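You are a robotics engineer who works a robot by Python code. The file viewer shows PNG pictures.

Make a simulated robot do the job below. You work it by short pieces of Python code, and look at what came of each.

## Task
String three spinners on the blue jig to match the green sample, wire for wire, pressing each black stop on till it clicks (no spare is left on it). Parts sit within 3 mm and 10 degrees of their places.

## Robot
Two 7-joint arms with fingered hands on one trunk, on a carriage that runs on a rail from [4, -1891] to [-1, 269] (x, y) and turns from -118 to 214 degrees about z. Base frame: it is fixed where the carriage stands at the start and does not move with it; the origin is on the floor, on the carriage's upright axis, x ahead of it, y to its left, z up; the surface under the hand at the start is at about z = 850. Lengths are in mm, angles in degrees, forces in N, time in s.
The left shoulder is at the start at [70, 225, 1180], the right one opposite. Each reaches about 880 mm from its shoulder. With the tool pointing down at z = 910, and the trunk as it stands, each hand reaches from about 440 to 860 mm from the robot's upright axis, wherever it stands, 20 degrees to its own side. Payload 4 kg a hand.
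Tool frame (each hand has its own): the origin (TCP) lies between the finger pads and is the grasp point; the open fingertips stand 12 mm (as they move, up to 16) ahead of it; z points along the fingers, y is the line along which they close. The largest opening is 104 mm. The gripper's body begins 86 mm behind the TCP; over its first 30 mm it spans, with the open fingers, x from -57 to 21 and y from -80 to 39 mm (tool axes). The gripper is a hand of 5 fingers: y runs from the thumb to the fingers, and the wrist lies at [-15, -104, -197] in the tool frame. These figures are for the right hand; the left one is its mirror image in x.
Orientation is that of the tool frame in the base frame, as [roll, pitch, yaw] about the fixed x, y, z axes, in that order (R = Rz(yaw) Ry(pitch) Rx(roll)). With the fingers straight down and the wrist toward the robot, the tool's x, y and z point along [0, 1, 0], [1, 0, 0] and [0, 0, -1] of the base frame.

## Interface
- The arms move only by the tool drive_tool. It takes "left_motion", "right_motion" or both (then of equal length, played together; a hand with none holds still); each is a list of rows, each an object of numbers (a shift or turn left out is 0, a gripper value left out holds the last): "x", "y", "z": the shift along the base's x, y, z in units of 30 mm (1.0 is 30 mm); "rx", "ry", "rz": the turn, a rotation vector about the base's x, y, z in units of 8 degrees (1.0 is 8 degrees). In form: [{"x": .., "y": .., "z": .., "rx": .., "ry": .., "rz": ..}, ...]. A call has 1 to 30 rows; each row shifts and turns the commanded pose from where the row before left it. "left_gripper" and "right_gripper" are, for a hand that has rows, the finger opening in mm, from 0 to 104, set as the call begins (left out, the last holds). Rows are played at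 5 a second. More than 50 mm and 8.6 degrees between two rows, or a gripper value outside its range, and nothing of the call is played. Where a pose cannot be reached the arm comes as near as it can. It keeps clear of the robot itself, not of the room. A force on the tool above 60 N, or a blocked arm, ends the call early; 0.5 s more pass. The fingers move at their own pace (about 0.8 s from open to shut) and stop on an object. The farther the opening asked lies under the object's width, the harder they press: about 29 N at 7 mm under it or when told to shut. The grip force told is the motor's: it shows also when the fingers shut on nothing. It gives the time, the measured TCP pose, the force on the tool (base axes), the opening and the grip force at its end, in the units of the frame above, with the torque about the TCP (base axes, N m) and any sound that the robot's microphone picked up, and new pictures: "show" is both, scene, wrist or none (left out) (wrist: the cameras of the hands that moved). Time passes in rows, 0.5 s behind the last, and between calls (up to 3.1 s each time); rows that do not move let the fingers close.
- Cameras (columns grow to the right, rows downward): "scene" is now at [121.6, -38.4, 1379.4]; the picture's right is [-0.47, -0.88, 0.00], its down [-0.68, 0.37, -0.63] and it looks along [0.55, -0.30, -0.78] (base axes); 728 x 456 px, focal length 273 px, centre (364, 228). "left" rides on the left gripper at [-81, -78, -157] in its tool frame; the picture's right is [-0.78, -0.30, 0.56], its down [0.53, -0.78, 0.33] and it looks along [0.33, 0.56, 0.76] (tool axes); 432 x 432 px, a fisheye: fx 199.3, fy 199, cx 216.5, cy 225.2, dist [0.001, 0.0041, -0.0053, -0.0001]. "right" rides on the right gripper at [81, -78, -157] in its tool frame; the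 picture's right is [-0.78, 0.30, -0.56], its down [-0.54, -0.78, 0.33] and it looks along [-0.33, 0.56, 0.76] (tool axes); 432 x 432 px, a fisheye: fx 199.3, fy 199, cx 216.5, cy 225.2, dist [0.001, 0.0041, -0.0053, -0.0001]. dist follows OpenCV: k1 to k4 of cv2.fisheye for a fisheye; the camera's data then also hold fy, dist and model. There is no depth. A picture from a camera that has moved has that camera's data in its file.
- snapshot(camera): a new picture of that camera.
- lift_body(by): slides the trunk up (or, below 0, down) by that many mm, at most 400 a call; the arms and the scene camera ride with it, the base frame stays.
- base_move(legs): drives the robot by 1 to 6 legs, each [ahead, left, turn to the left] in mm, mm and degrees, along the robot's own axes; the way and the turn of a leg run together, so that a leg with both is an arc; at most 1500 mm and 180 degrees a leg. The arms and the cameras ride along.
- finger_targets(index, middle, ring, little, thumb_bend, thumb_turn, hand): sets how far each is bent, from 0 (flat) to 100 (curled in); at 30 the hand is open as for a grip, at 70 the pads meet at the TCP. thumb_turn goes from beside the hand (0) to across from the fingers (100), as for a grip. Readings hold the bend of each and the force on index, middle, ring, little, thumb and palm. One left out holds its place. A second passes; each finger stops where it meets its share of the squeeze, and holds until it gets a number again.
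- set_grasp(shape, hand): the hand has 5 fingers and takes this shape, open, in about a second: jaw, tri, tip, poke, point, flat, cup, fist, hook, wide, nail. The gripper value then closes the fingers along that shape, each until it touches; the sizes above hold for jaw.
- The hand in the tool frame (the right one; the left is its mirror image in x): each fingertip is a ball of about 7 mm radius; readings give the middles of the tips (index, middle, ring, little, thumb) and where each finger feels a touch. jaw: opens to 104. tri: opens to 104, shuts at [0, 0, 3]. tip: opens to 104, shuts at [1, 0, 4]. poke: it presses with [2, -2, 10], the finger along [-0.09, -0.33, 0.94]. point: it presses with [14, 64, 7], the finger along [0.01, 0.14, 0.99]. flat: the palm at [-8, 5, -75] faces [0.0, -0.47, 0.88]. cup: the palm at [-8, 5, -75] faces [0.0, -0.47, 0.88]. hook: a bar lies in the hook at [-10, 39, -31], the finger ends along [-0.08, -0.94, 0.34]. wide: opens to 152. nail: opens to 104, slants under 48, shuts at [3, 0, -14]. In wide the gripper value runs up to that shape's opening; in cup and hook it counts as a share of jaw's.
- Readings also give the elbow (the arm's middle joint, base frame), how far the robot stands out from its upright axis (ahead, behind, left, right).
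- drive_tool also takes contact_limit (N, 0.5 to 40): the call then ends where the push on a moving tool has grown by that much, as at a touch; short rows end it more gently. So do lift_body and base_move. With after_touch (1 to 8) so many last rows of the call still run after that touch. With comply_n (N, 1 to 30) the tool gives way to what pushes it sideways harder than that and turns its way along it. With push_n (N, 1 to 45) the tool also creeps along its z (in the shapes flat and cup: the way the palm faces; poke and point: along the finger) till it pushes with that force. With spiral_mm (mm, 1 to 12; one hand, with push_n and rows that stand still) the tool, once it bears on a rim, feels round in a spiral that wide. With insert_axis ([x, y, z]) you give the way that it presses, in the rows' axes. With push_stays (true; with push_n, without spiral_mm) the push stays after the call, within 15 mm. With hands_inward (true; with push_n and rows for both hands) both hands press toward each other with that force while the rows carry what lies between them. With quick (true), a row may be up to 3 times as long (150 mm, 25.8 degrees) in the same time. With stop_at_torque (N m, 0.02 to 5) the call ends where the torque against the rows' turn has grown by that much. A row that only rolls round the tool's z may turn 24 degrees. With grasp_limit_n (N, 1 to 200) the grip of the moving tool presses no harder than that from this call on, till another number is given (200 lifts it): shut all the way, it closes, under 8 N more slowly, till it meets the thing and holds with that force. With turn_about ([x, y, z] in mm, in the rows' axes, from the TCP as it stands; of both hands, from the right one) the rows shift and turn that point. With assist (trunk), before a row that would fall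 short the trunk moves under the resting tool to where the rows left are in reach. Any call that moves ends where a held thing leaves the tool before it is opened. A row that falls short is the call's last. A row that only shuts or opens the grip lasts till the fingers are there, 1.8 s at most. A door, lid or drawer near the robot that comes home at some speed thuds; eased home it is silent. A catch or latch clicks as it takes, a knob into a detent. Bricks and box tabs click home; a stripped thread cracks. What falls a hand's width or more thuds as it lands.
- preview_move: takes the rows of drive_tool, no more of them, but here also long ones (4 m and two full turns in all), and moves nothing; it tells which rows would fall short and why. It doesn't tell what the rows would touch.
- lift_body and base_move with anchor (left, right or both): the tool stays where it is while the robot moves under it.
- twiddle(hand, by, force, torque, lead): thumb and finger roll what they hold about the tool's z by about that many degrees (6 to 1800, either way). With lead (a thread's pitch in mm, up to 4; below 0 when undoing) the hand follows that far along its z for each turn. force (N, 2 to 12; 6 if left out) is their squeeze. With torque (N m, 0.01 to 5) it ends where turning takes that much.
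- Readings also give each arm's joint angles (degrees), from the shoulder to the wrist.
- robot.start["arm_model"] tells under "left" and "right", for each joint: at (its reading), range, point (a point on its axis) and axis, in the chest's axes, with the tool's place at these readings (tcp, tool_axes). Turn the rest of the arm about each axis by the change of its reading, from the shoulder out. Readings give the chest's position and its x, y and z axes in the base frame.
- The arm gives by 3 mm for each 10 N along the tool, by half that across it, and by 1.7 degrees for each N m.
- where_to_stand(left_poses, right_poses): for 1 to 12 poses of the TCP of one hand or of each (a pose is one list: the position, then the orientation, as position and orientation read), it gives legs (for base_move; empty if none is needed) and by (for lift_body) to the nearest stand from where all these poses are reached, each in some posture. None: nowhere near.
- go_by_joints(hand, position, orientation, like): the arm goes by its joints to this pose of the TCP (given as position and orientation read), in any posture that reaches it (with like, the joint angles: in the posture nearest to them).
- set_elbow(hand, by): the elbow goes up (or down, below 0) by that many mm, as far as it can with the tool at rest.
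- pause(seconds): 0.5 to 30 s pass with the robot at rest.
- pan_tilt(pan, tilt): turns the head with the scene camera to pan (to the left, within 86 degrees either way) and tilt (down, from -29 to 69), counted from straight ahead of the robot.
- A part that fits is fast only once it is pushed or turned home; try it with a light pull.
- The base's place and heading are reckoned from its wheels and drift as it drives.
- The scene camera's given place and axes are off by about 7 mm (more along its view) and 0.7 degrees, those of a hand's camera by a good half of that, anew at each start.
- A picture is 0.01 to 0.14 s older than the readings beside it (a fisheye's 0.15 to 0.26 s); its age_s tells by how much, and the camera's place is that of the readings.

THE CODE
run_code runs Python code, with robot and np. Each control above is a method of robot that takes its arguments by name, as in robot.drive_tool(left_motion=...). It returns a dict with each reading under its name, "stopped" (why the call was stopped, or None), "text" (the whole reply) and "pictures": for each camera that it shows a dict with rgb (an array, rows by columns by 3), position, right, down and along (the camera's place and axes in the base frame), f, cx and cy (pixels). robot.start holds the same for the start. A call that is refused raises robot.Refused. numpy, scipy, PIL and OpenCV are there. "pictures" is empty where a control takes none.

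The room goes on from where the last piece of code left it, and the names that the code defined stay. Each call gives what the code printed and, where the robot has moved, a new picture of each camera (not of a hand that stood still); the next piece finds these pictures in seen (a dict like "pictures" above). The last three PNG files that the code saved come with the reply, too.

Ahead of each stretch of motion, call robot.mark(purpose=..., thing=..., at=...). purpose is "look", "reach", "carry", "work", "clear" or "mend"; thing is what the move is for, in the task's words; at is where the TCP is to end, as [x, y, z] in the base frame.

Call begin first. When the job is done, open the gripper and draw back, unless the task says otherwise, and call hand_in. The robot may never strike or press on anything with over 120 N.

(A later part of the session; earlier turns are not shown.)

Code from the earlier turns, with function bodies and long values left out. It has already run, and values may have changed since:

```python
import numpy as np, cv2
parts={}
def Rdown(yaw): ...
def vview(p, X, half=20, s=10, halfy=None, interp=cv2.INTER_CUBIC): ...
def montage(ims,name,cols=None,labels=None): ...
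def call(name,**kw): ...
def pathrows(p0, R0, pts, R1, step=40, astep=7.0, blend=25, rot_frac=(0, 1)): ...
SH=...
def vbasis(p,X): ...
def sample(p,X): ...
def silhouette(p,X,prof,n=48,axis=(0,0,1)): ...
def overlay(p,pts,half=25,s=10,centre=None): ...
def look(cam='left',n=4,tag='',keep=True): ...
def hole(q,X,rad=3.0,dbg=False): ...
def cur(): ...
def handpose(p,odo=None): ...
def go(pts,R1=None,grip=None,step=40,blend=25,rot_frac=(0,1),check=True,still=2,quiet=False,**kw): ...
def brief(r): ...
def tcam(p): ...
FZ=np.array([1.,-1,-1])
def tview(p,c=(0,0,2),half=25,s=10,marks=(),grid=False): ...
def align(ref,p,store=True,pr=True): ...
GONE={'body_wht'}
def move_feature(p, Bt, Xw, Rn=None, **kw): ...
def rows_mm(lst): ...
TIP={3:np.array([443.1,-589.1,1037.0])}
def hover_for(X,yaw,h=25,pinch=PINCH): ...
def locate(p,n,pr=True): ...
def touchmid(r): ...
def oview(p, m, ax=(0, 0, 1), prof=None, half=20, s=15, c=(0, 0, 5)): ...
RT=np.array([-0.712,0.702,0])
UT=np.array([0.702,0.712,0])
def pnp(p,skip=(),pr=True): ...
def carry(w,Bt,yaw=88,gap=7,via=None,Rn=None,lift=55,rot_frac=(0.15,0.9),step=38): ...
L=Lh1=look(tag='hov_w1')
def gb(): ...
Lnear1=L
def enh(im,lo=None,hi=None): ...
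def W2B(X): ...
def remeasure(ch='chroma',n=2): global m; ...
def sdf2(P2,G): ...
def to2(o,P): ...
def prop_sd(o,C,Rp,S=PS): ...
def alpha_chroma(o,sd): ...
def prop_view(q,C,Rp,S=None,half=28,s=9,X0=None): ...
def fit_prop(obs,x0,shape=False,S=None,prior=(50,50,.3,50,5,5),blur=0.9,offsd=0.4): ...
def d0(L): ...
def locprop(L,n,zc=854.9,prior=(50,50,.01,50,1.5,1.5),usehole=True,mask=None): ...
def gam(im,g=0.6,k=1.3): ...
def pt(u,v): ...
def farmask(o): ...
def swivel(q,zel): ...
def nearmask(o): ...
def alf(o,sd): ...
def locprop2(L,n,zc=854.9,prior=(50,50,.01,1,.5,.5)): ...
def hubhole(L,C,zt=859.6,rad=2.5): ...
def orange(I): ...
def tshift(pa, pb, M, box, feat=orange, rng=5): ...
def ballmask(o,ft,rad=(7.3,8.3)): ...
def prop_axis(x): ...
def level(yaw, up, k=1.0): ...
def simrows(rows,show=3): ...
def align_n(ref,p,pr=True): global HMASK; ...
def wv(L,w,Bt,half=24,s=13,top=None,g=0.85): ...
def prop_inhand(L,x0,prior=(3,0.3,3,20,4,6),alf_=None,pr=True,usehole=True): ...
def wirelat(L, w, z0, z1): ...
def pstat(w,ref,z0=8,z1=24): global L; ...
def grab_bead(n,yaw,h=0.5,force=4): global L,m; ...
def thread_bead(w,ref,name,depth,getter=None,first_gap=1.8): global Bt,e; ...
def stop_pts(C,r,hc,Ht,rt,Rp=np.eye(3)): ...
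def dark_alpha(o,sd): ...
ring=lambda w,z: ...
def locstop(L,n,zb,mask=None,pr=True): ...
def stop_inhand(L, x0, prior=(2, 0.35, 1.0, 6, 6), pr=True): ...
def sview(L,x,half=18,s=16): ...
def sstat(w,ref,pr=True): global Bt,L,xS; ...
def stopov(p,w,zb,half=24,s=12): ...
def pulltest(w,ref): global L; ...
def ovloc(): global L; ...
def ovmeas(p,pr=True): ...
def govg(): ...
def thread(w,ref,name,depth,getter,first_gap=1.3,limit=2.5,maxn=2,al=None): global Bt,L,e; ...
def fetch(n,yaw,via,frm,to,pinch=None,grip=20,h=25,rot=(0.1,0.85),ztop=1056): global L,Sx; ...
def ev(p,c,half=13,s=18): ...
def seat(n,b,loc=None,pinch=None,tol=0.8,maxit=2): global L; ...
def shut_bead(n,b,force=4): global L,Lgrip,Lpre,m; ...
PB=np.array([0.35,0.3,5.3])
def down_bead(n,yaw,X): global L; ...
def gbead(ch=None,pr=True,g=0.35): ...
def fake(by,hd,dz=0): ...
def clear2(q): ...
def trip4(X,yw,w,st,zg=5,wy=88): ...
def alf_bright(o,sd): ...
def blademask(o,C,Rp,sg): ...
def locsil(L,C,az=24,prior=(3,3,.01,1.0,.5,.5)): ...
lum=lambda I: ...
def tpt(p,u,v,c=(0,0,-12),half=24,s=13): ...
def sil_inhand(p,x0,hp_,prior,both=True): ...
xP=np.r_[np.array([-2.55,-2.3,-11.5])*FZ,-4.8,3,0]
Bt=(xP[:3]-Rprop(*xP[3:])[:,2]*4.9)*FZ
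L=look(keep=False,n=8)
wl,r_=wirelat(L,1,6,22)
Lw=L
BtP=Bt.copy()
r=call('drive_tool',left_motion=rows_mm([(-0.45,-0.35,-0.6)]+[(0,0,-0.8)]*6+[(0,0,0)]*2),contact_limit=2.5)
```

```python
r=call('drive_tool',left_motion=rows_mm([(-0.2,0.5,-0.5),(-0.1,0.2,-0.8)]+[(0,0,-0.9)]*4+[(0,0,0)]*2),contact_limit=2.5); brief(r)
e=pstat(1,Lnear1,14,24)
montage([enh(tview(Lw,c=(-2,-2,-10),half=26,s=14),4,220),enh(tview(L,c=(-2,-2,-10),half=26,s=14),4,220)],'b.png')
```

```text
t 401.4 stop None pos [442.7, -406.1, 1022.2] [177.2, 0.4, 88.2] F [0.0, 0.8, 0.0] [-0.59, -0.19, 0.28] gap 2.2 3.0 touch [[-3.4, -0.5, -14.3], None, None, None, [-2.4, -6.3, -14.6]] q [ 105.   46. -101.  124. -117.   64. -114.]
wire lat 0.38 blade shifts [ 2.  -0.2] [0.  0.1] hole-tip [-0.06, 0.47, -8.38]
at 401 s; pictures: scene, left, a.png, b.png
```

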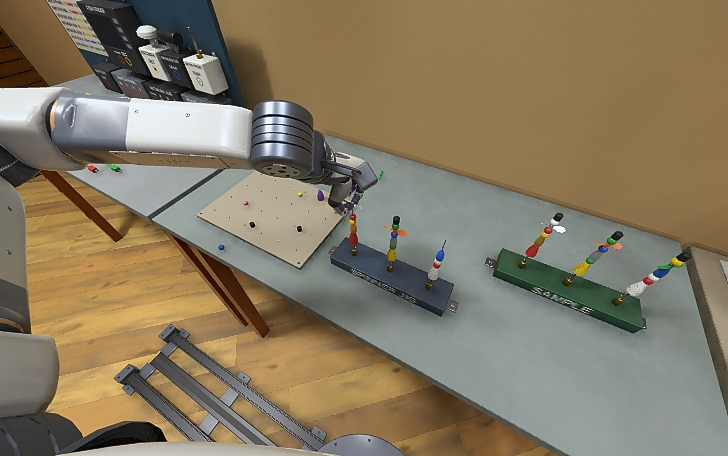

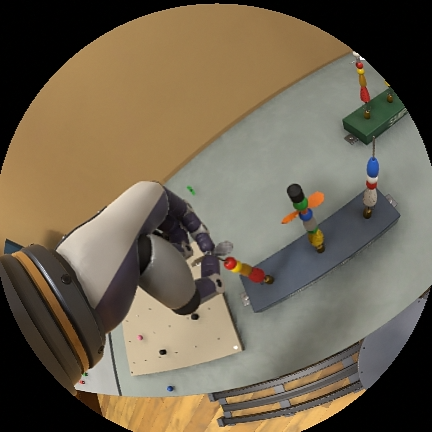

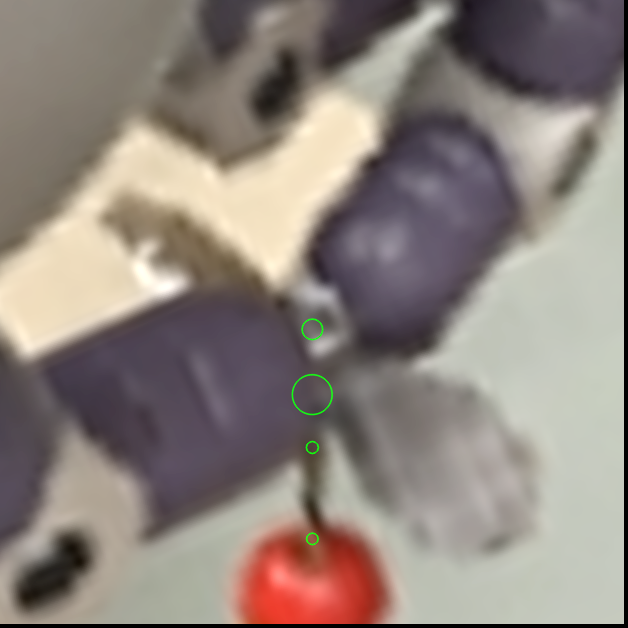

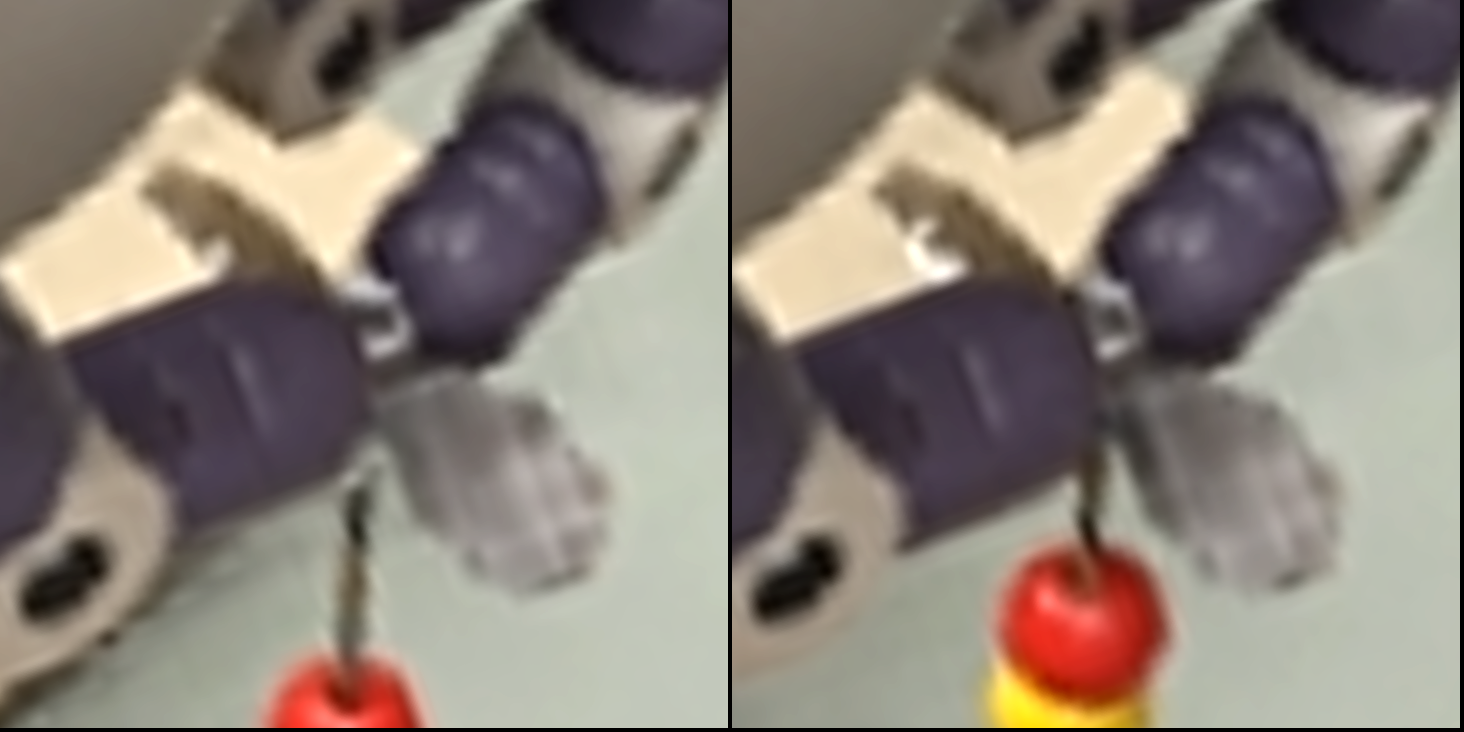

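```python
r=call('drive_tool',left_motion=rows_mm([(0,-0.1,-1.5),(0,0,-2.5),(0,0,-3),(0,0,-3.5),(0,0,-3)]+[(0,0,0)]*2),contact_limit=2.5); brief(r)
e=pstat(1,Lnear1,24,28)
Sx=look('scene',6,keep=False)
montage([enh(tview(L,c=(-2,-2,-14),half=26,s=14),4,220),overlay(Sx,[(TIP[1],0.4)],36,10,centre=TIP[1]-[0,0,15])],'b.png')
```

```text
t 403.0 stop None pos [444.4, -406.9, 1008.4] [177.2, 0.4, 88.2] F [1.2, 0.7, 0.2] [1.08, 0.69, 0.16] gap 2.2 2.7 touch [[-3.2, 0.5, -13.8], None, None, None, [-2.3, -6.3, -15.0]] q [ 103.   45. -101.  125. -120.   63. -113.]
wire lat 1.60 blade shifts [1.2 1.1] [-0.  -0.2] hole-tip [-0.61, 0.22, -22.01]
at 403 s; pictures: scene, left, a.png, b.png
```

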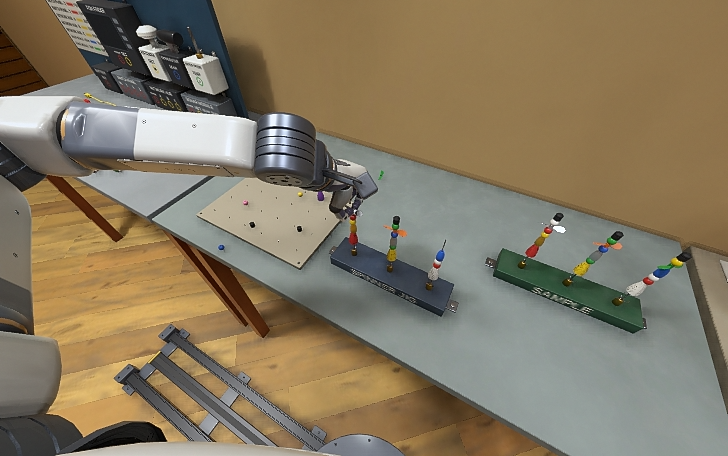

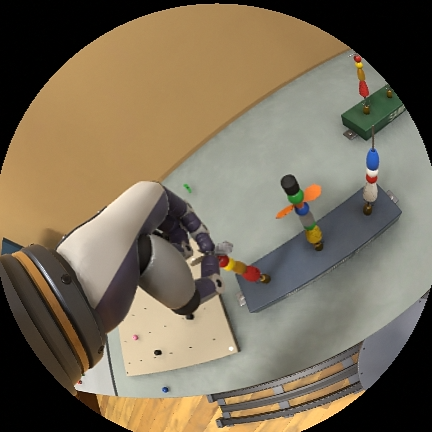

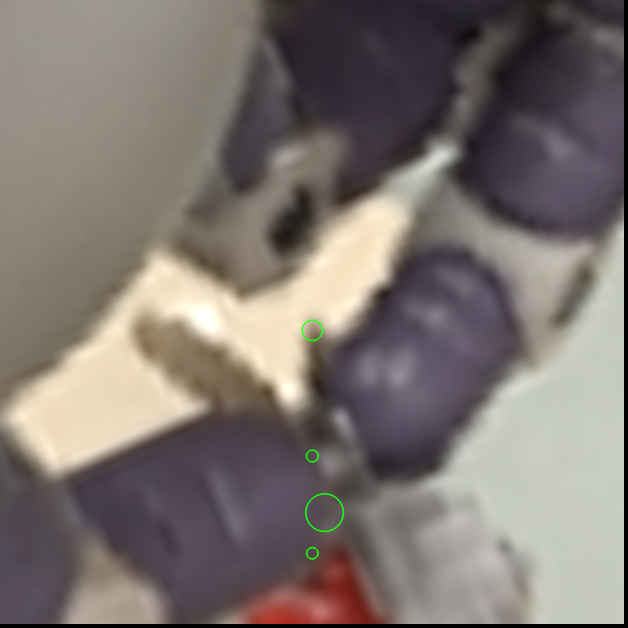

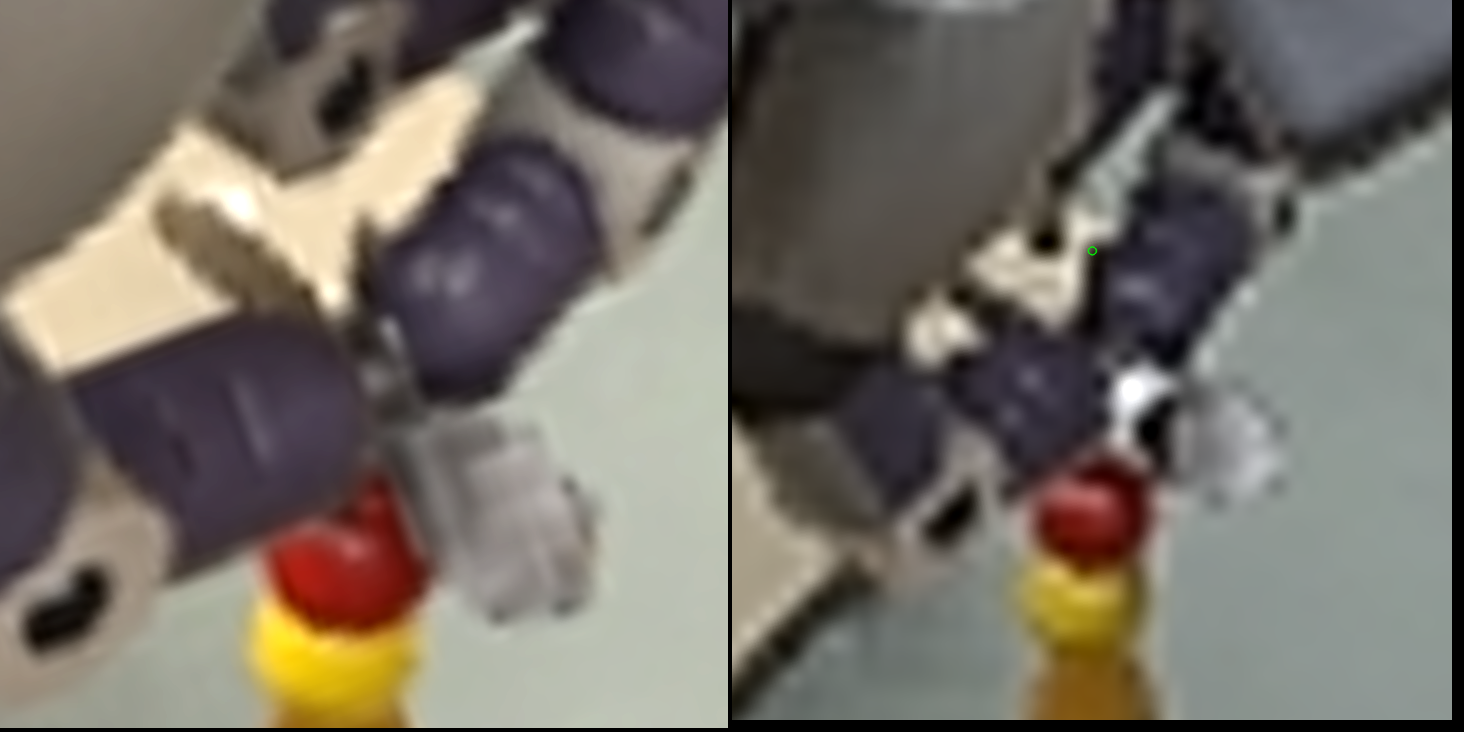

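```python
p0,R0=cur(); up=1078-p0[2]
robot.mark(purpose='clear',thing='silver propeller on wire 1',at=[p0[0],p0[1]+8,1078])
r=call('drive_tool',left_motion=rows_mm([(0,0,0),(0,0,0),(0,0,up*.12),(0,0,up*.25),(0,2,up*.35),(0,6,up*.28)]),left_gripper=22); brief(r)
r=call('set_grasp',shape='tip',hand='left'); brief(r)
L=look(keep=False); Sx=look('scene',4,keep=False)
montage([overlay(Sx,[(TIP[1],0.4)],40,9,centre=TIP[1]-[0,0,25]),overlay(L,[(TIP[1],0.4)],40,9,centre=TIP[1]-[0,0,25])],'a.png')
for yaw in (88,100,110):
    H=W2B(hover_for(parts['wht1'],yaw,25,PB)); p0,R0=cur()
    rows=pathrows(p0,R0,[(490,-330,1075),H+[2,-2,70],H,H-[0,0,25]],Rdown(yaw),45,blend=45,rot_frac=(0.1,0.8))
    print(yaw,robot.preview_move(left_motion=rows).get('left hand would fall short')); simrows(rows,show=99)
```

```text
t 405.5 stop None pos [445.8, -397.5, 1078.4] [177.2, 0.5, 88.2] F [-0.5, 0.3, -0.7] None gap 22.5 0.1 touch None q [ 111.   46.  -97.  122. -107.   66. -120.]
t 406.4 stop None pos [445.6, -397.6, 1078.2] [177.2, 0.4, 88.2] F [0.8, 0.3, 0.5] None gap 97.0 0.0 touch None q [ 111.   46.  -97.  122. -107.   66. -120.]
88 None
[ 457. -382. 1078.] [177.   1.  88.] {'wrist': 212, 'fore': 219, 'flange': 128, 'hand': 60, 'cam': 184} [126.0, -126.0, 1263.0]
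[ 545. -292.  874.] [180.   0.  88.] {'wrist': 90, 'fore': 103, 'flange': 95, 'hand': 99, 'cam': 24} [168.0, -136.0, 1167.0]
min {'wrist': 90, 'fore': 103, 'flange': 95, 'hand': 60, 'cam': 24} [  89.   42. -106.   92. -117.   42. -137.]
100 None
[ 457. -382. 1078.] [177.   1.  88.] {'wrist': 212, 'fore': 219, 'flange': 128, 'hand': 60, 'cam': 184} [126.0, -126.0, 1263.0]
[ 545. -292.  874.] [180.   0. 100.] {'wrist': 68, 'fore': 81, 'flange': 76, 'hand': 85, 'cam': 26} [176.0, -141.0, 1169.0]
min {'wrist': 68, 'fore': 81, 'flange': 76, 'hand': 60, 'cam': 26} [  89.   40. -107.   94. -126.   49. -119.]
110 None
[ 457. -382. 1078.] [177.   1.  88.] {'wrist': 212, 'fore': 219, 'flange': 128, 'hand': 60, 'cam': 184} [126.0, -126.0, 1263.0]
[ 545. -292.  874.] [-180.    0.  110.] {'wrist': 51, 'fore': 64, 'flange': 60, 'hand': 77, 'cam': 38} [187.0, -148.0, 1172.0]
min {'wrist': 51, 'fore': 64, 'flange': 60, 'hand': 60, 'cam': 38} [  90.   38. -108.   95. -129.   56. -106.]
at 407 s; pictures: scene, left, a.png
```

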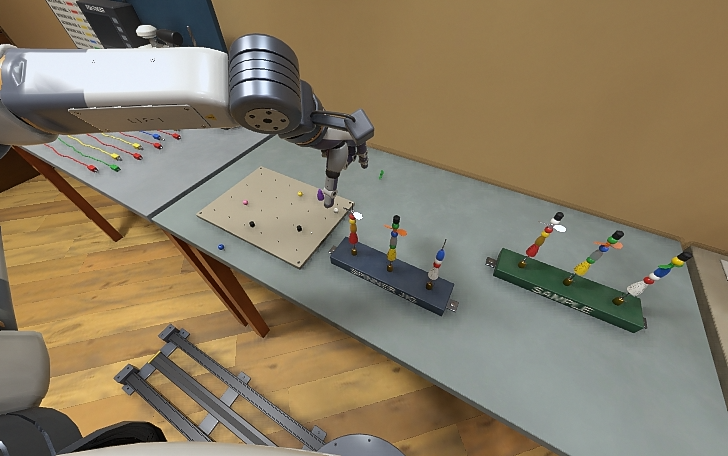

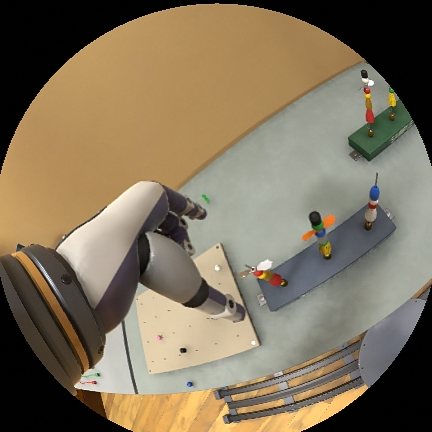

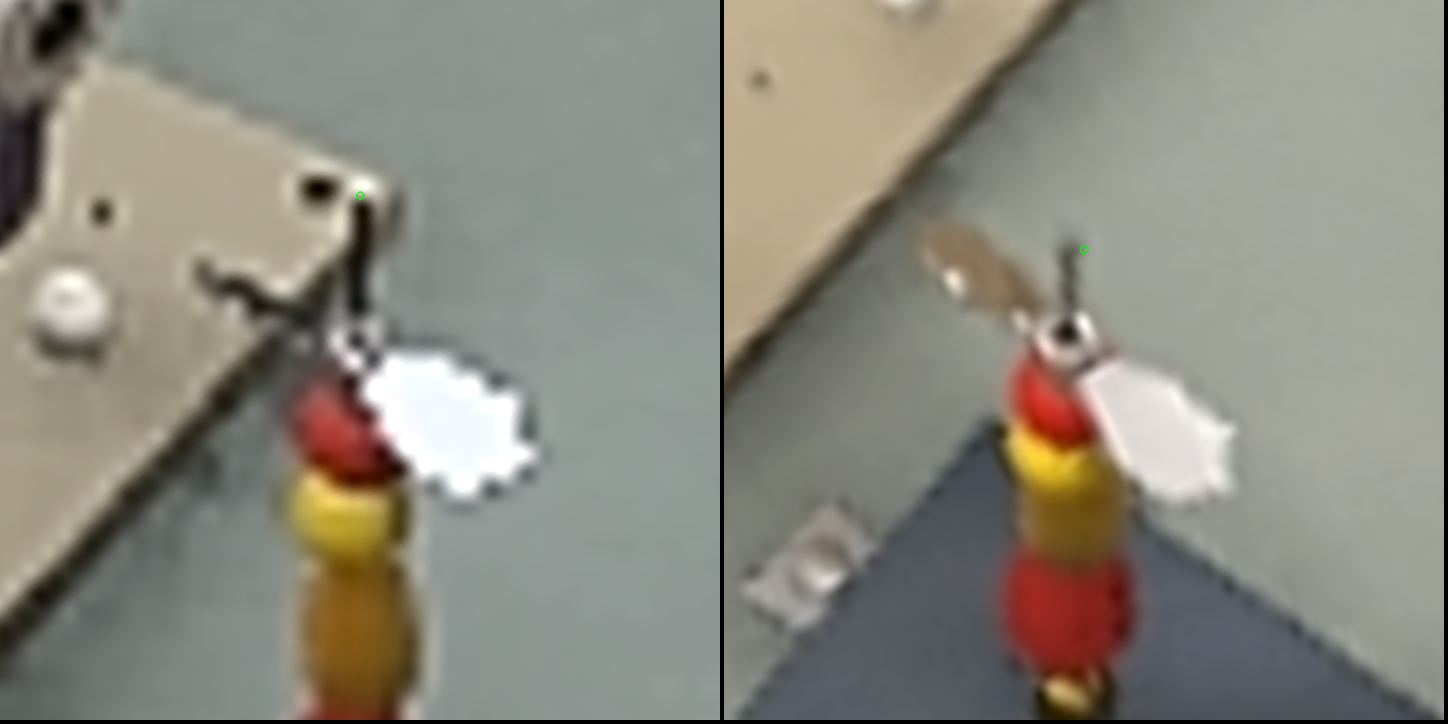

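```python
print(r['left_fingertips'])
print([ (j['range']) for j in robot.start['arm_model']['left']['joints']] if 'joints' in robot.start['arm_model']['left'] else robot.start['arm_model']['left'])
for yaw in (70,75,80):
    H=W2B(hover_for(parts['wht1'],yaw,25,PB)); p0,R0=cur()
    rows=pathrows(p0,R0,[(490,-330,1075),H+[2,2,70],H,H-[0,0,25]],Rdown(yaw),45,blend=45,rot_frac=(0.1,0.8))
    print(yaw,robot.preview_move(left_motion=rows).get('left hand would fall short')); simrows(rows,show=99)
    T=hover_for(parts['wht1'],yaw,0,PB); print('purple top in tool',(Rdown(yaw).T@(np.array([571.2,-222.4,896])-T)).round(1), 'pins',[(Rdown(yaw).T@(np.array([x,y,866])-T)).round(0).tolist() for x,y in((571,-278),(511,-278))])
```

```text
[[-0.4, 55.7, 3.3], [8.7, -4.7, -48.5], [25.2, -7.1, -54.6], [35.9, -8.5, -61.8], [-1.5, -57.0, 1.2]]
{'at': [117.27, 17.97, -77.66, 83.98, -100.29, 98.17, -115.7], 'range': [[-66.0, 170.0], [-23.0, 147.0], [-147.0, 147.0], [2.0, 144.0], [-164.0, 164.0], [-115.0, 115.0], [-172.0, 172.0]], 'point': [[70.0, 155.0, 0.0], [70.0, 225.0, 0.0], [156.2, 256.5, 44.5], [360.8, 311.3, 154.7], [403.7, 228.1, 200.8], [459.8, 34.0, 281.8], [492.9, 34.0, 237.8]], 'axis': [[0.0, -1.0, 0.0], [-0.4582, 0.0, 0.8889], [-0.8455, -0.3085, -0.4358], [0.5062, -0.2033, -0.8381], [-0.2577, 0.8917, -0.372], [0.7194, 0.4341, 0.5423], [-0.6019, -0.0002, 0.7986]], 'slides': [False, False, False, False, False, False, False], 'tcp': [564.2, 19.1, 84.5], 'tool_axes': [[-0.0005, 1.0, -0.0001], [1.0, 0.0005, 0.0001], [0.0001, -0.0001, -1.0]]}
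70 row 6 (row 6: joint 7 at its end (1 is at the shoulder); short by 4.0 mm and 0.0 degrees; another posture of the arm reaches the last pose; with assist the robot looks for a place from which the rows are in reach)
[ 457. -382. 1078.] [177.   1.  88.] {'wrist': 212, 'fore': 219, 'flange': 128, 'hand': 60, 'cam': 184} [126.0, -126.0, 1263.0]
[ 545. -292.  874.] [180.   0.  70.] {'wrist': 126, 'fore': 133, 'flange': 119, 'hand': 120, 'cam': 46} [164.0, -134.0, 1160.0]
min {'wrist': 126, 'fore': 133, 'flange': 119, 'hand': 60, 'cam': 46} [  87.   43. -104.   87.  -96.   37. -171.]
purple top in tool [ 72.5   1.  -22.1] pins [[20.0, 20.0, 8.0], [-0.0, -37.0, 8.0]]
75 None
[ 457. -382. 1078.] [177.   1.  88.] {'wrist': 212, 'fore': 219, 'flange': 128, 'hand': 60, 'cam': 184} [126.0, -126.0, 1263.0]
[ 545. -292.  874.] [180.   0.  75.] {'wrist': 116, 'fore': 125, 'flange': 114, 'hand': 117, 'cam': 38} [163.0, -134.0, 1161.0]
min {'wrist': 116, 'fore': 125, 'flange': 114, 'hand': 60, 'cam': 38} [  87.   43. -104.   88. -102.   38. -163.]
purple top in tool [ 72.1   7.3 -22.1] pins [[18.0, 22.0, 8.0], [3.0, -36.0, 8.0]]
80 None
[ 457. -382. 1078.] [177.   1.  88.] {'wrist': 212, 'fore': 219, 'flange': 128, 'hand': 60, 'cam': 184} [126.0, -126.0, 1263.0]
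[ 545. -292.  874.] [180.   0.  80.] {'wrist': 106, 'fore': 117, 'flange': 107, 'hand': 110, 'cam': 31} [165.0, -134.0, 1164.0]
min {'wrist': 106, 'fore': 117, 'flange': 107, 'hand': 60, 'cam': 31} [  88.   43. -105.   90. -109.   39. -152.]
purple top in tool [ 71.2  13.6 -22.1] pins [[16.0, 23.0, 8.0], [6.0, -36.0, 8.0]]
at 407 s; pictures: scene
```

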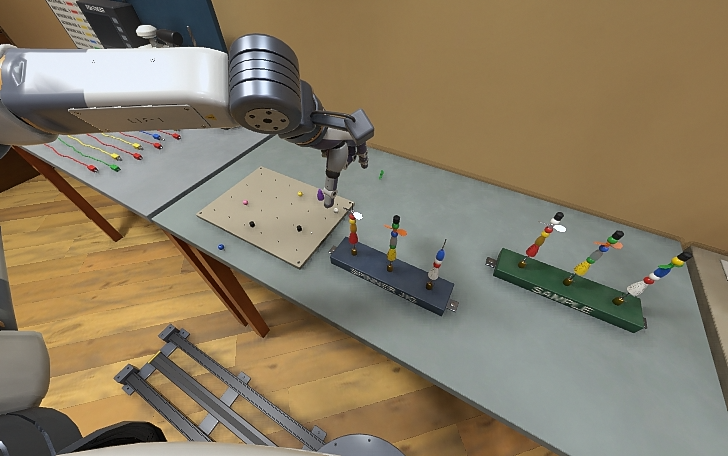

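```python
n='wht1'; yaw=78
H=W2B(hover_for(parts[n],yaw,25,PB)); p0,R0=cur()
robot.mark(purpose='reach',thing='white bead',at=list(H))
r=go([(492,-325,1075),H+[2,2,70],H],Rdown(yaw),grip=20,step=45,blend=45,rot_frac=(0.1,0.8),still=3)
L=look(tag='hov_'+n); pnp(L,skip=(n,)); X=locate(L,n)
T,R=handpose(L); montage([enh(oview(L,R.T@(X-T),prof=SH['bead']),8,240)],'a.png')
```

```text
t 409.1 stop None pos [543.7, -292.7, 899.4] [179.9, 0.1, 77.9] F [-0.8, 0.0, 0.2] [-0.13, 0.23, -0.37] gap 21.4 0.0 touch None q [  89.   44. -103.   91. -105.   41. -157.]
pnp {'yel1': 0.28, 'pink': 0.38, 'stop1': 0.14} pins [0.19 0.05 0.35 0.03 0.21 0.25 0.22 0.28 0.24 0.19] dv [-0.01 -1.63 -0.18 -0.01 -0.    0.01] sd [0.15 0.24 0.32]
wht1 at [ 546.3 -289.6  868.6] was [ 545.8 -289.9  868.6] in tool [3.18, 1.96, 29.49]
at 409 s; pictures: scene, left, a.png
```

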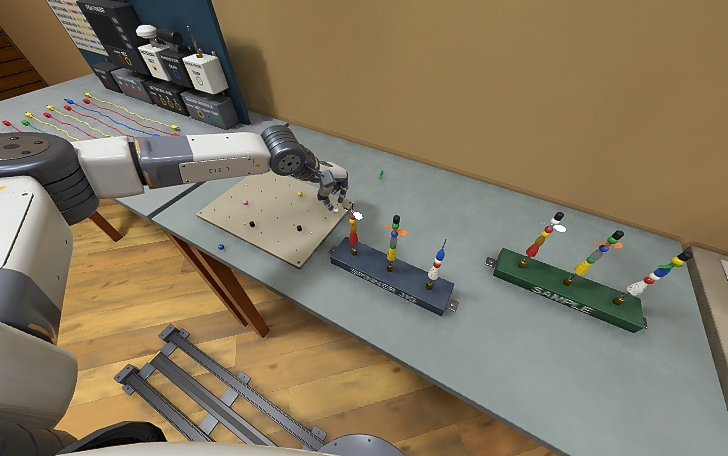

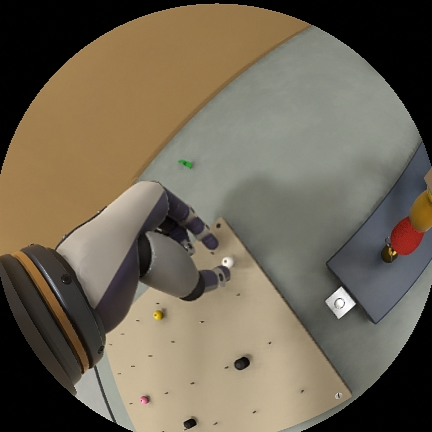

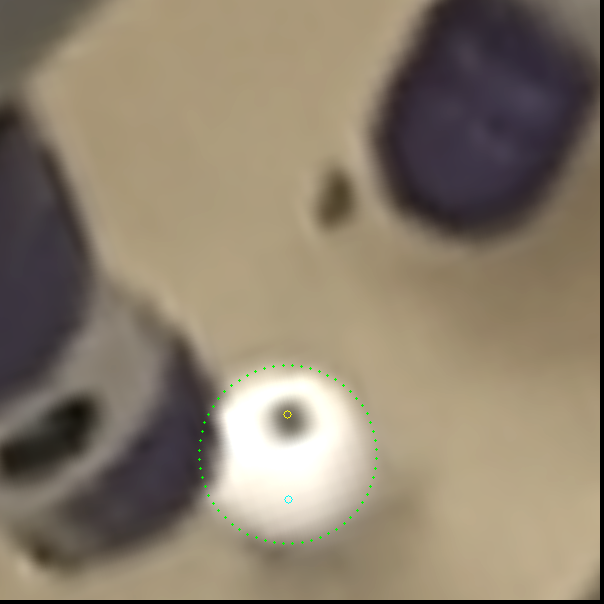

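```python
b=down_bead(n,yaw,X); print(b)
montage([enh(oview(L,b,prof=SH['bead']),8,240)],'a.png')
```

```text
shift [1.97, 2.23, -23.89]
t 410.8 stop None pos [546.0, -288.1, 875.4] [179.9, 0.1, 77.9] F [-1.8, 0.4, -0.3] [0.08, -0.28, 0.21] gap 21.4 0.0 touch None q [  87.   43. -104.   89. -106.   39. -158.]
pnp {'yel1': 0.23, 'pink': 0.44, 'stop1': 0.21} pins [0.3  0.25 0.17 0.09 0.06 0.23 0.21 0.26] dv [ 0.06 -0.96  0.15  0.02 -0.01  0.02] sd [0.14 0.23 0.3 ]
part in tool (map) [-1.07, 0.24, 5.54]
wht1 at [ 546.8 -289.7  868.6] was [ 546.1 -289.8  868.6] in tool [-0.81, 0.93, 5.54]
moved [ 0.  -1.1 -0.2] None [0.05, 0.12, 0.08]
wht1 at [ 546.4 -289.8  868.6] was [ 546.1 -289.8  868.6] in tool [-0.49, 0.18, 5.33]
moved [-0.2 -0.7 -0. ] None [-0.01, 0.07, -0.33]
wht1 at [ 546.  -289.5  868.6] was [ 546.1 -289.8  868.6] in tool [0.96, -0.19, 5.22]
[ 1.  -0.2  5.2]
at 412 s; pictures: scene, left, a.png
```

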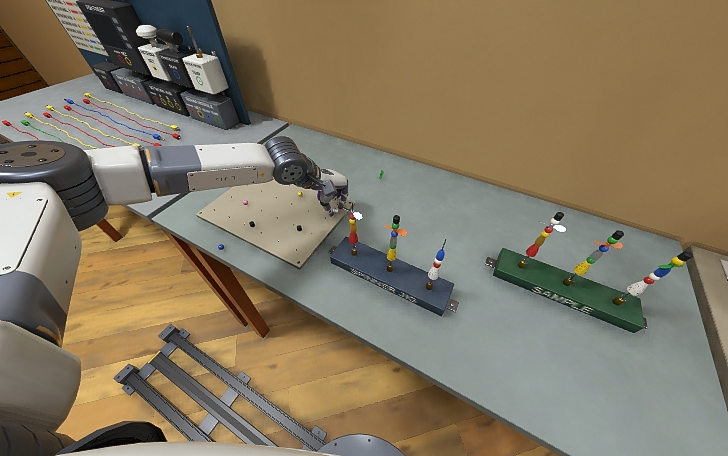

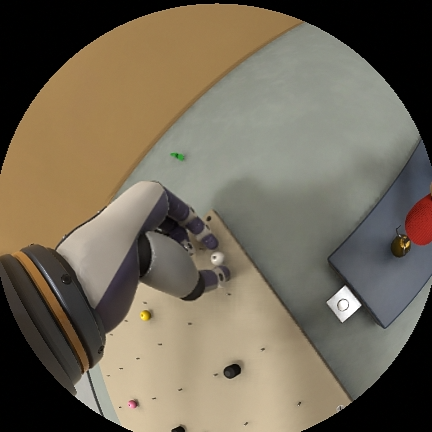

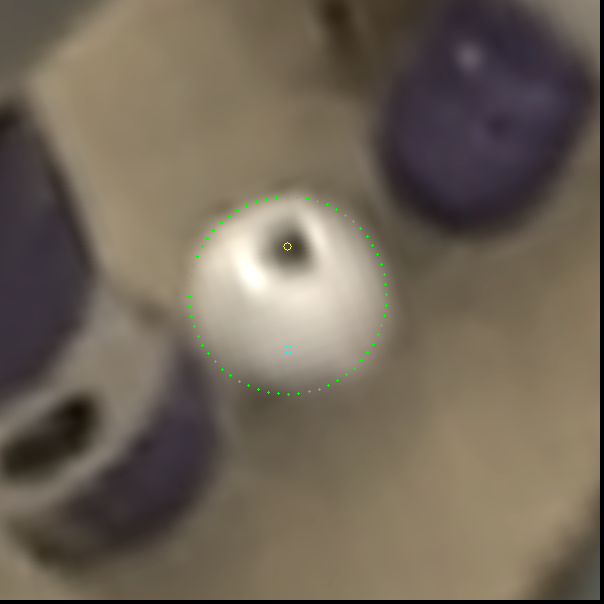

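```python
Lpre=L; lift=0
r=call('drive_tool',left_motion=rows_mm([(0,0,0),(0,0,0),(0,0,0)]),left_gripper=0,grasp_limit_n=4); brief(r); print(r['left_fingertips'],touchmid(r))
L=Lgrip=look(keep=False,n=6); m=np.array(b,float); remeasure(ch='auto'); Bt=gbead(ch='auto'); print(Bt)
montage([enh(oview(Lpre,b,prof=SH['bead']),8,220),enh(oview(L,m,prof=SH['bead']),8,220)],'a.png')
```

```text
t 413.9 stop None pos [546.0, -290.5, 874.8] [179.9, 0.1, 77.9] F [0.1, 0.0, 1.3] [0.0, 0.17, 0.53] gap 8.4 4.3 touch [[-2.1, 6.6, 4.2], None, None, None, [1.9, -6.3, 3.6]] q [  87.   43. -104.   89. -106.   39. -157.]
[[-0.7, 11.5, 4.2], [7.3, -3.0, -52.9], [25.2, -7.4, -60.7], [36.4, -8.9, -66.7], [0.2, -11.6, 3.6]] [-0.1  0.1  3.9]
m [2.1 1.  5.2]
  in hand [0.4, 1.01] [-0.04, 0.11] top hole -0.24 -2.36 tilt 0.1 -0.93
[ 2.1  1.1 11.6]
at 414 s; pictures: scene, left, a.png
```

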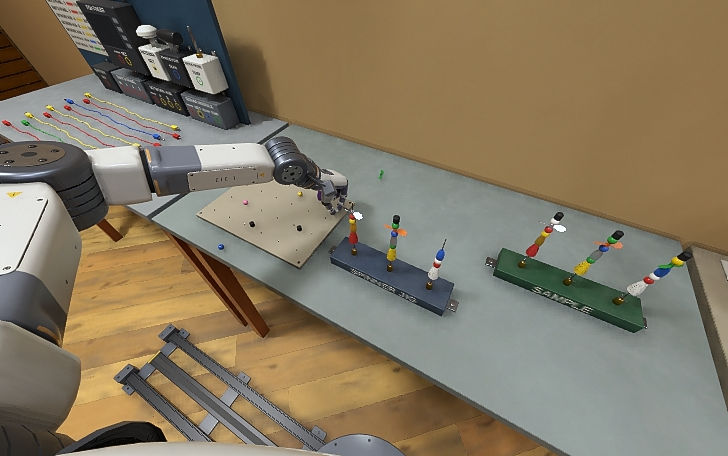

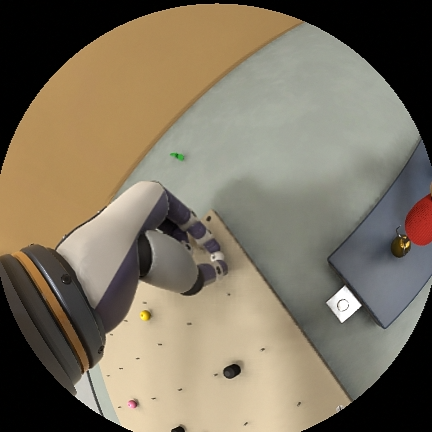

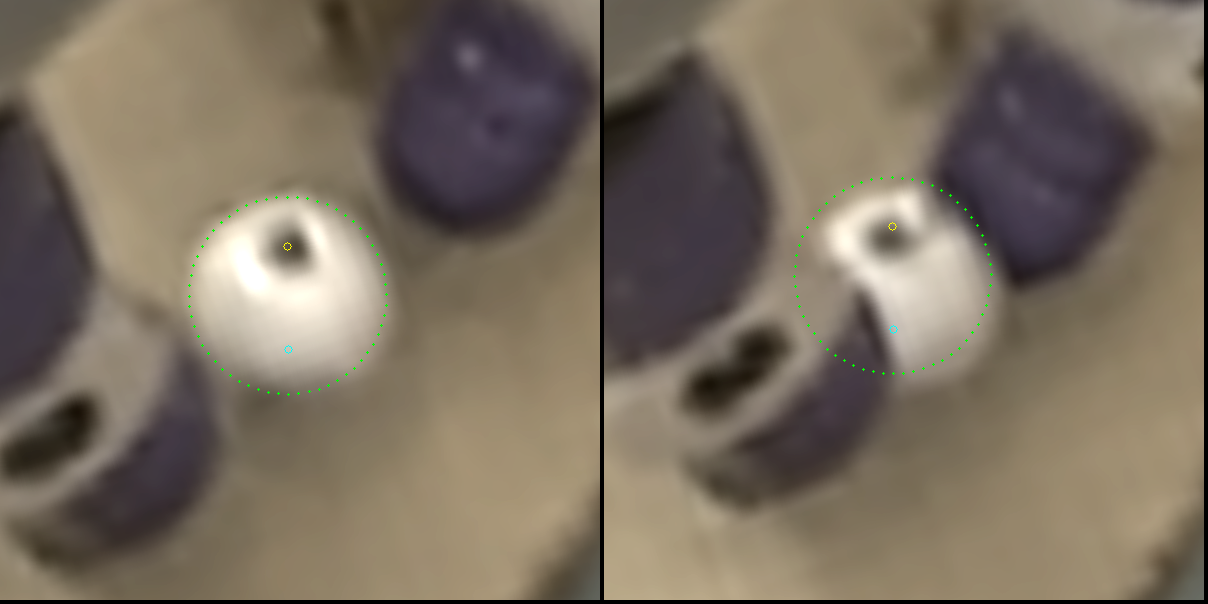

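```python
print(RT,UT)
def wedge(p,m,arc=(0,95),pr=True):
    # white bead: strongest brightness fall along the outline normals
    q=tcam(p); M=np.array(m)*FZ; a,r_,d,D=vbasis(q,M); c,N=silhouette(q,M,SH['bead'],n=90,axis=np.array([0,0,1.]))
    ang=np.degrees(np.arctan2(N[:,1],N[:,0])); k=(ang>arc[0])&(ang<arc[1]); c=c[k]; N=N[k]
    t=np.linspace(-2.4,2.4,49); pts=c[:,None]+N[:,None]*t[None,:,None]
    I=sample(q,M+pts[...,0,None]*r_+pts[...,1,None]*d); B=I[...,2]
    from scipy.ndimage import gaussian_filter1d
    G=np.abs(gaussian_filter1d(B,3,axis=1,order=1))**3; off=(G*t).sum(1)/G.sum(1)
    s=np.linalg.lstsq(N,off,rcond=None)[0]
    h=hole(q,(np.array(m)-[0,0,5.5])*FZ,rad=2.0); hl=(h['X']-M)@r_; hd=(h['X']-M)@d
    if pr: print('edge shift',s.round(2),'rms',(off-N@s).std().round(2),'hole',round(hl,2),round(hd,2))
    return s,np.array([hl,hd])
s0,h0=wedge(Lpre,b); s1,h1=wedge(L,b)
```

```text
[-0.7  0.7  0. ] [0.7 0.7 0. ]
edge shift [ 0.2 -1. ] rms 0.24 hole 0.2 -2.94
edge shift [ 0.5 -0.7] rms 0.27 hole -0.1 -3.64
at 414 s; pictures: none, as the robot has not moved
```

```python
GONE.add(n); m=np.array([1.0,0.0,5.2]); Bt=m+[0,0,6.4]
robot.mark(purpose='carry',thing='white bead to wire 1',at=list(TIP[1]+[0,0,18.6]))
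r=carry(1,Bt,88,gap=7,via=[(515,-325,1075)],lift=70,rot_frac=(0.3,0.9))
L=look(keep=False,n=6); align(Lh1,L); s,h=wedge(L,m); T,R=handpose(L); print('hole-tip',(T+R@Bt-TIP[1]).round(2)); print(gbead(ch='auto'),gbead(ch='chroma',pr=False))
montage([enh(oview(L,m,prof=SH['bead']),8,250),wv(L,1,Bt)],'a.png')
```

```text
t 416.8 stop None pos [440.8, -412.1, 1056.0] [-179.9, -0.4, 87.9] F [0.5, -1.0, -1.0] [0.29, 0.14, -0.6] gap 6.5 4.1 touch [[-2.2, 5.5, 4.3], None, None, None, [-0.7, -5.1, 4.7]] q [ 110.   44.  -98.  122. -107.   68. -118.]
align 17142 cc 0.65 [ 1.48 -2.18  1.23  0.06 -0.01  0.01] sd [0.08 0.13 0.1  0.02 0.01 0.01]
edge shift [-0.9  0.3] rms 0.42 hole 0.9 -2.84
hole-tip [ 0.7 -1.3  7.4]
  in hand [1.4, 1.29] [-0.29, -1.85] top hole 0.41 -3.7 tilt -0.8 -1.2
[ 3.2  1.4 11.6] [-1.3 -0.2 11.6]
at 417 s; pictures: scene, left, a.png
```

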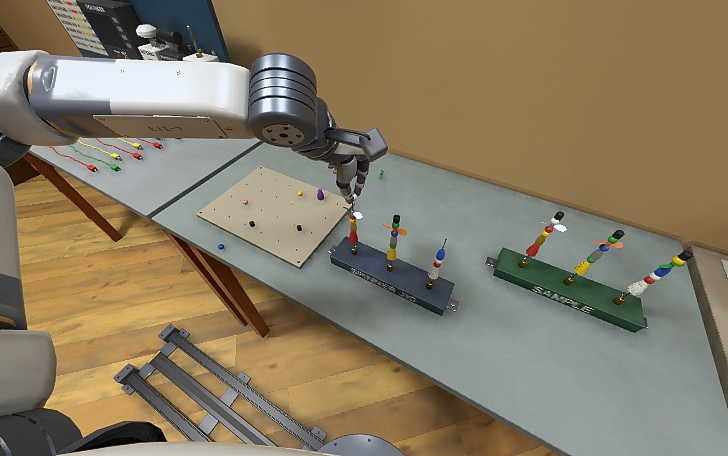

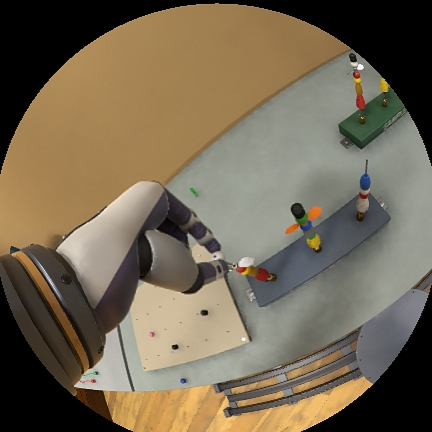

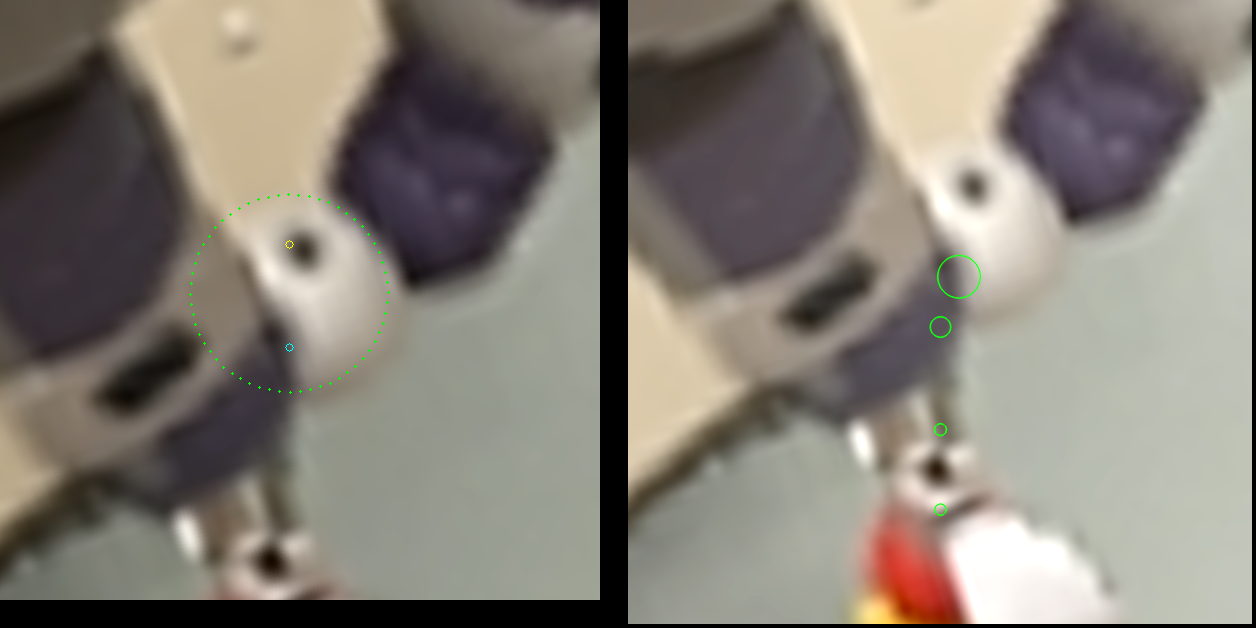

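```python
print(r['left_fingertips'],r['left_touch'],touchmid(r))
L=look(keep=False,n=10); align(Lh1,L); remeasure('chroma',3); Bt=gbead(ch='chroma'); T,R=handpose(L); print(Bt,'hole-tip',(T+R@Bt-TIP[1]).round(2))
im=oview(L,m,prof=SH['bead']); 
q=tcam(L); V=vview(q,np.array([0,0,5.])*FZ,20,15).astype(float); ch=np.clip(128+12*(V[...,0]-V[...,1]),0,255).astype(np.uint8)
Sx=look('scene',10,keep=False)
montage([enh(im,8,250),np.dstack([ch]*3),overlay(Sx,[(TIP[1],0.4),(T+R@m,6.6)],25,12,centre=TIP[1]+[0,0,8])],'a.png')
```

```text
[[-0.7, 11.5, 4.2], [7.9, -2.9, -55.2], [24.6, -4.9, -62.9], [37.0, -6.2, -67.0], [-0.9, -11.1, 3.5]] [[-2.2, 5.5, 4.3], None, None, None, [-0.7, -5.1, 4.7]] [-1.5  0.2  4.5]
align 17142 cc 0.64 [ 1.48 -2.18  1.22  0.06 -0.01  0.01] sd [0.08 0.13 0.1  0.02 0.01 0.01]
m [-1.  -0.1  5.2]
  in hand [-0.0, -0.0] [-2.8, -0.25] top hole -0.4 -3.92 tilt 0.3 0.52
[-1.2 -0.1 11.6] hole-tip [ 0.5 -3.5  7.3]
at 417 s; pictures: a.png
```

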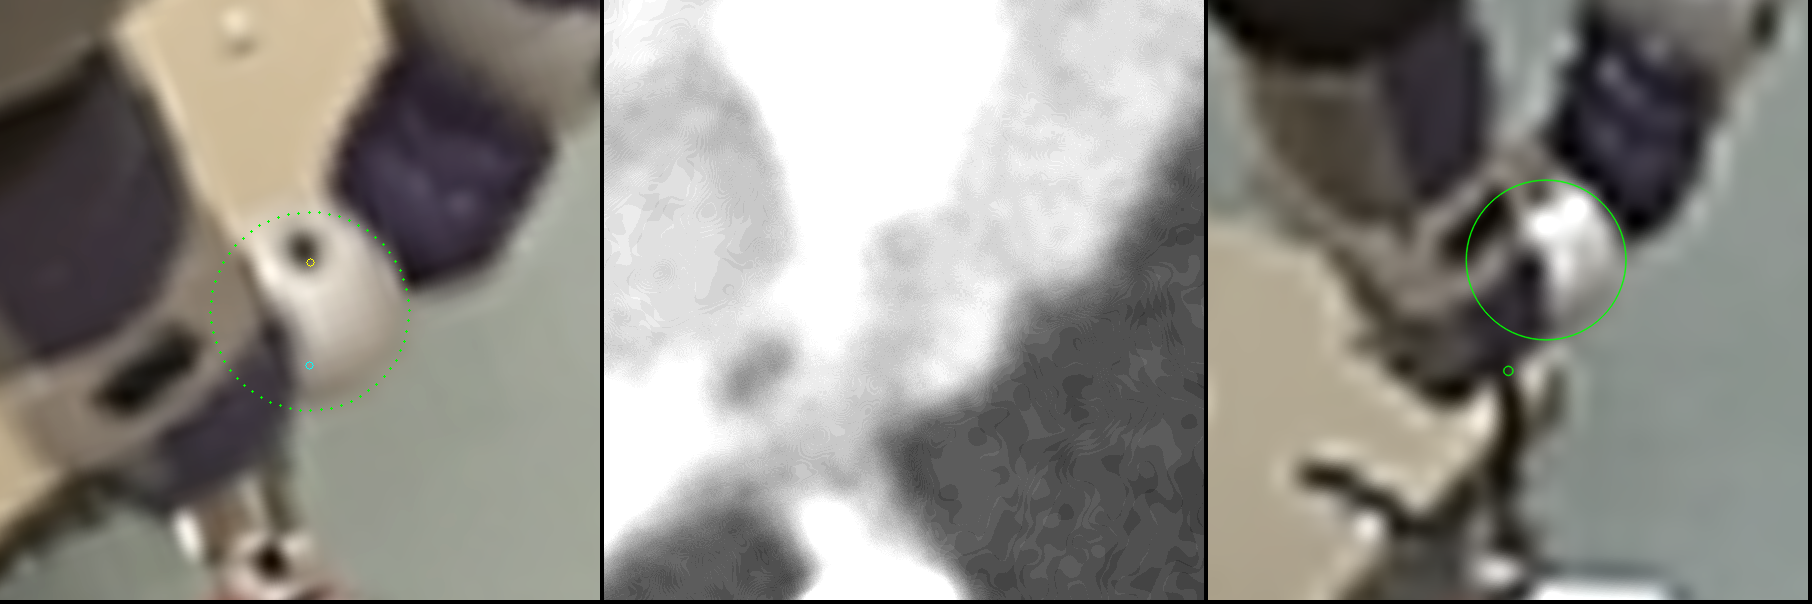

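```python
m=m+[0.15,0,0]
e=thread(1,Lh1,'white bead',17.5,lambda:gbead(ch='chroma')+np.array([0.15,0.1,0]))
```

```text
in hand [0.11, 0.09] [-1.74, -2.86] top hole -0.29 -3.83 tilt 0.3 0.52
shift [-0.58, 3.33, -6.05]
t 417.8 stop None pos [441.4, -406.7, 1049.8] [-179.9, -0.4, 87.9] F [0.0, 0.0, 0.2] [-0.19, 0.2, 0.18] gap 6.5 3.9 touch [[-1.8, 5.2, 5.1], None, None, None, [-0.2, -4.3, 4.7]] q [ 109.   44.  -99.  122. -108.   67. -118.]
  in hand [-0.04, 0.31] [-1.86, -2.69] top hole -0.34 -3.9 tilt 0.2 0.82
hole-tip [-0.18, -0.42, 0.41]
t 420.0 stop None pos [442.1, -407.9, 1032.0] [-179.9, -0.3, 87.8] F [-1.0, -1.7, 1.7] None gap 6.3 4.1 touch [[-1.1, 5.3, 5.2], None, None, None, [-0.5, -6.2, 4.2]] q [ 108.   44. -101.  122. -111.   65. -117.]
align 16104 cc 0.71 [ 1.29 -1.57  2.14  0.15 -0.   -0.04] sd [0.07 0.12 0.09 0.01 0.01 0.01]
hole-tip (world) [0.94, -0.35, -15.72] eul [-179.9   -0.4   87.9]
at 420 s; pictures: scene, left, b.png
```

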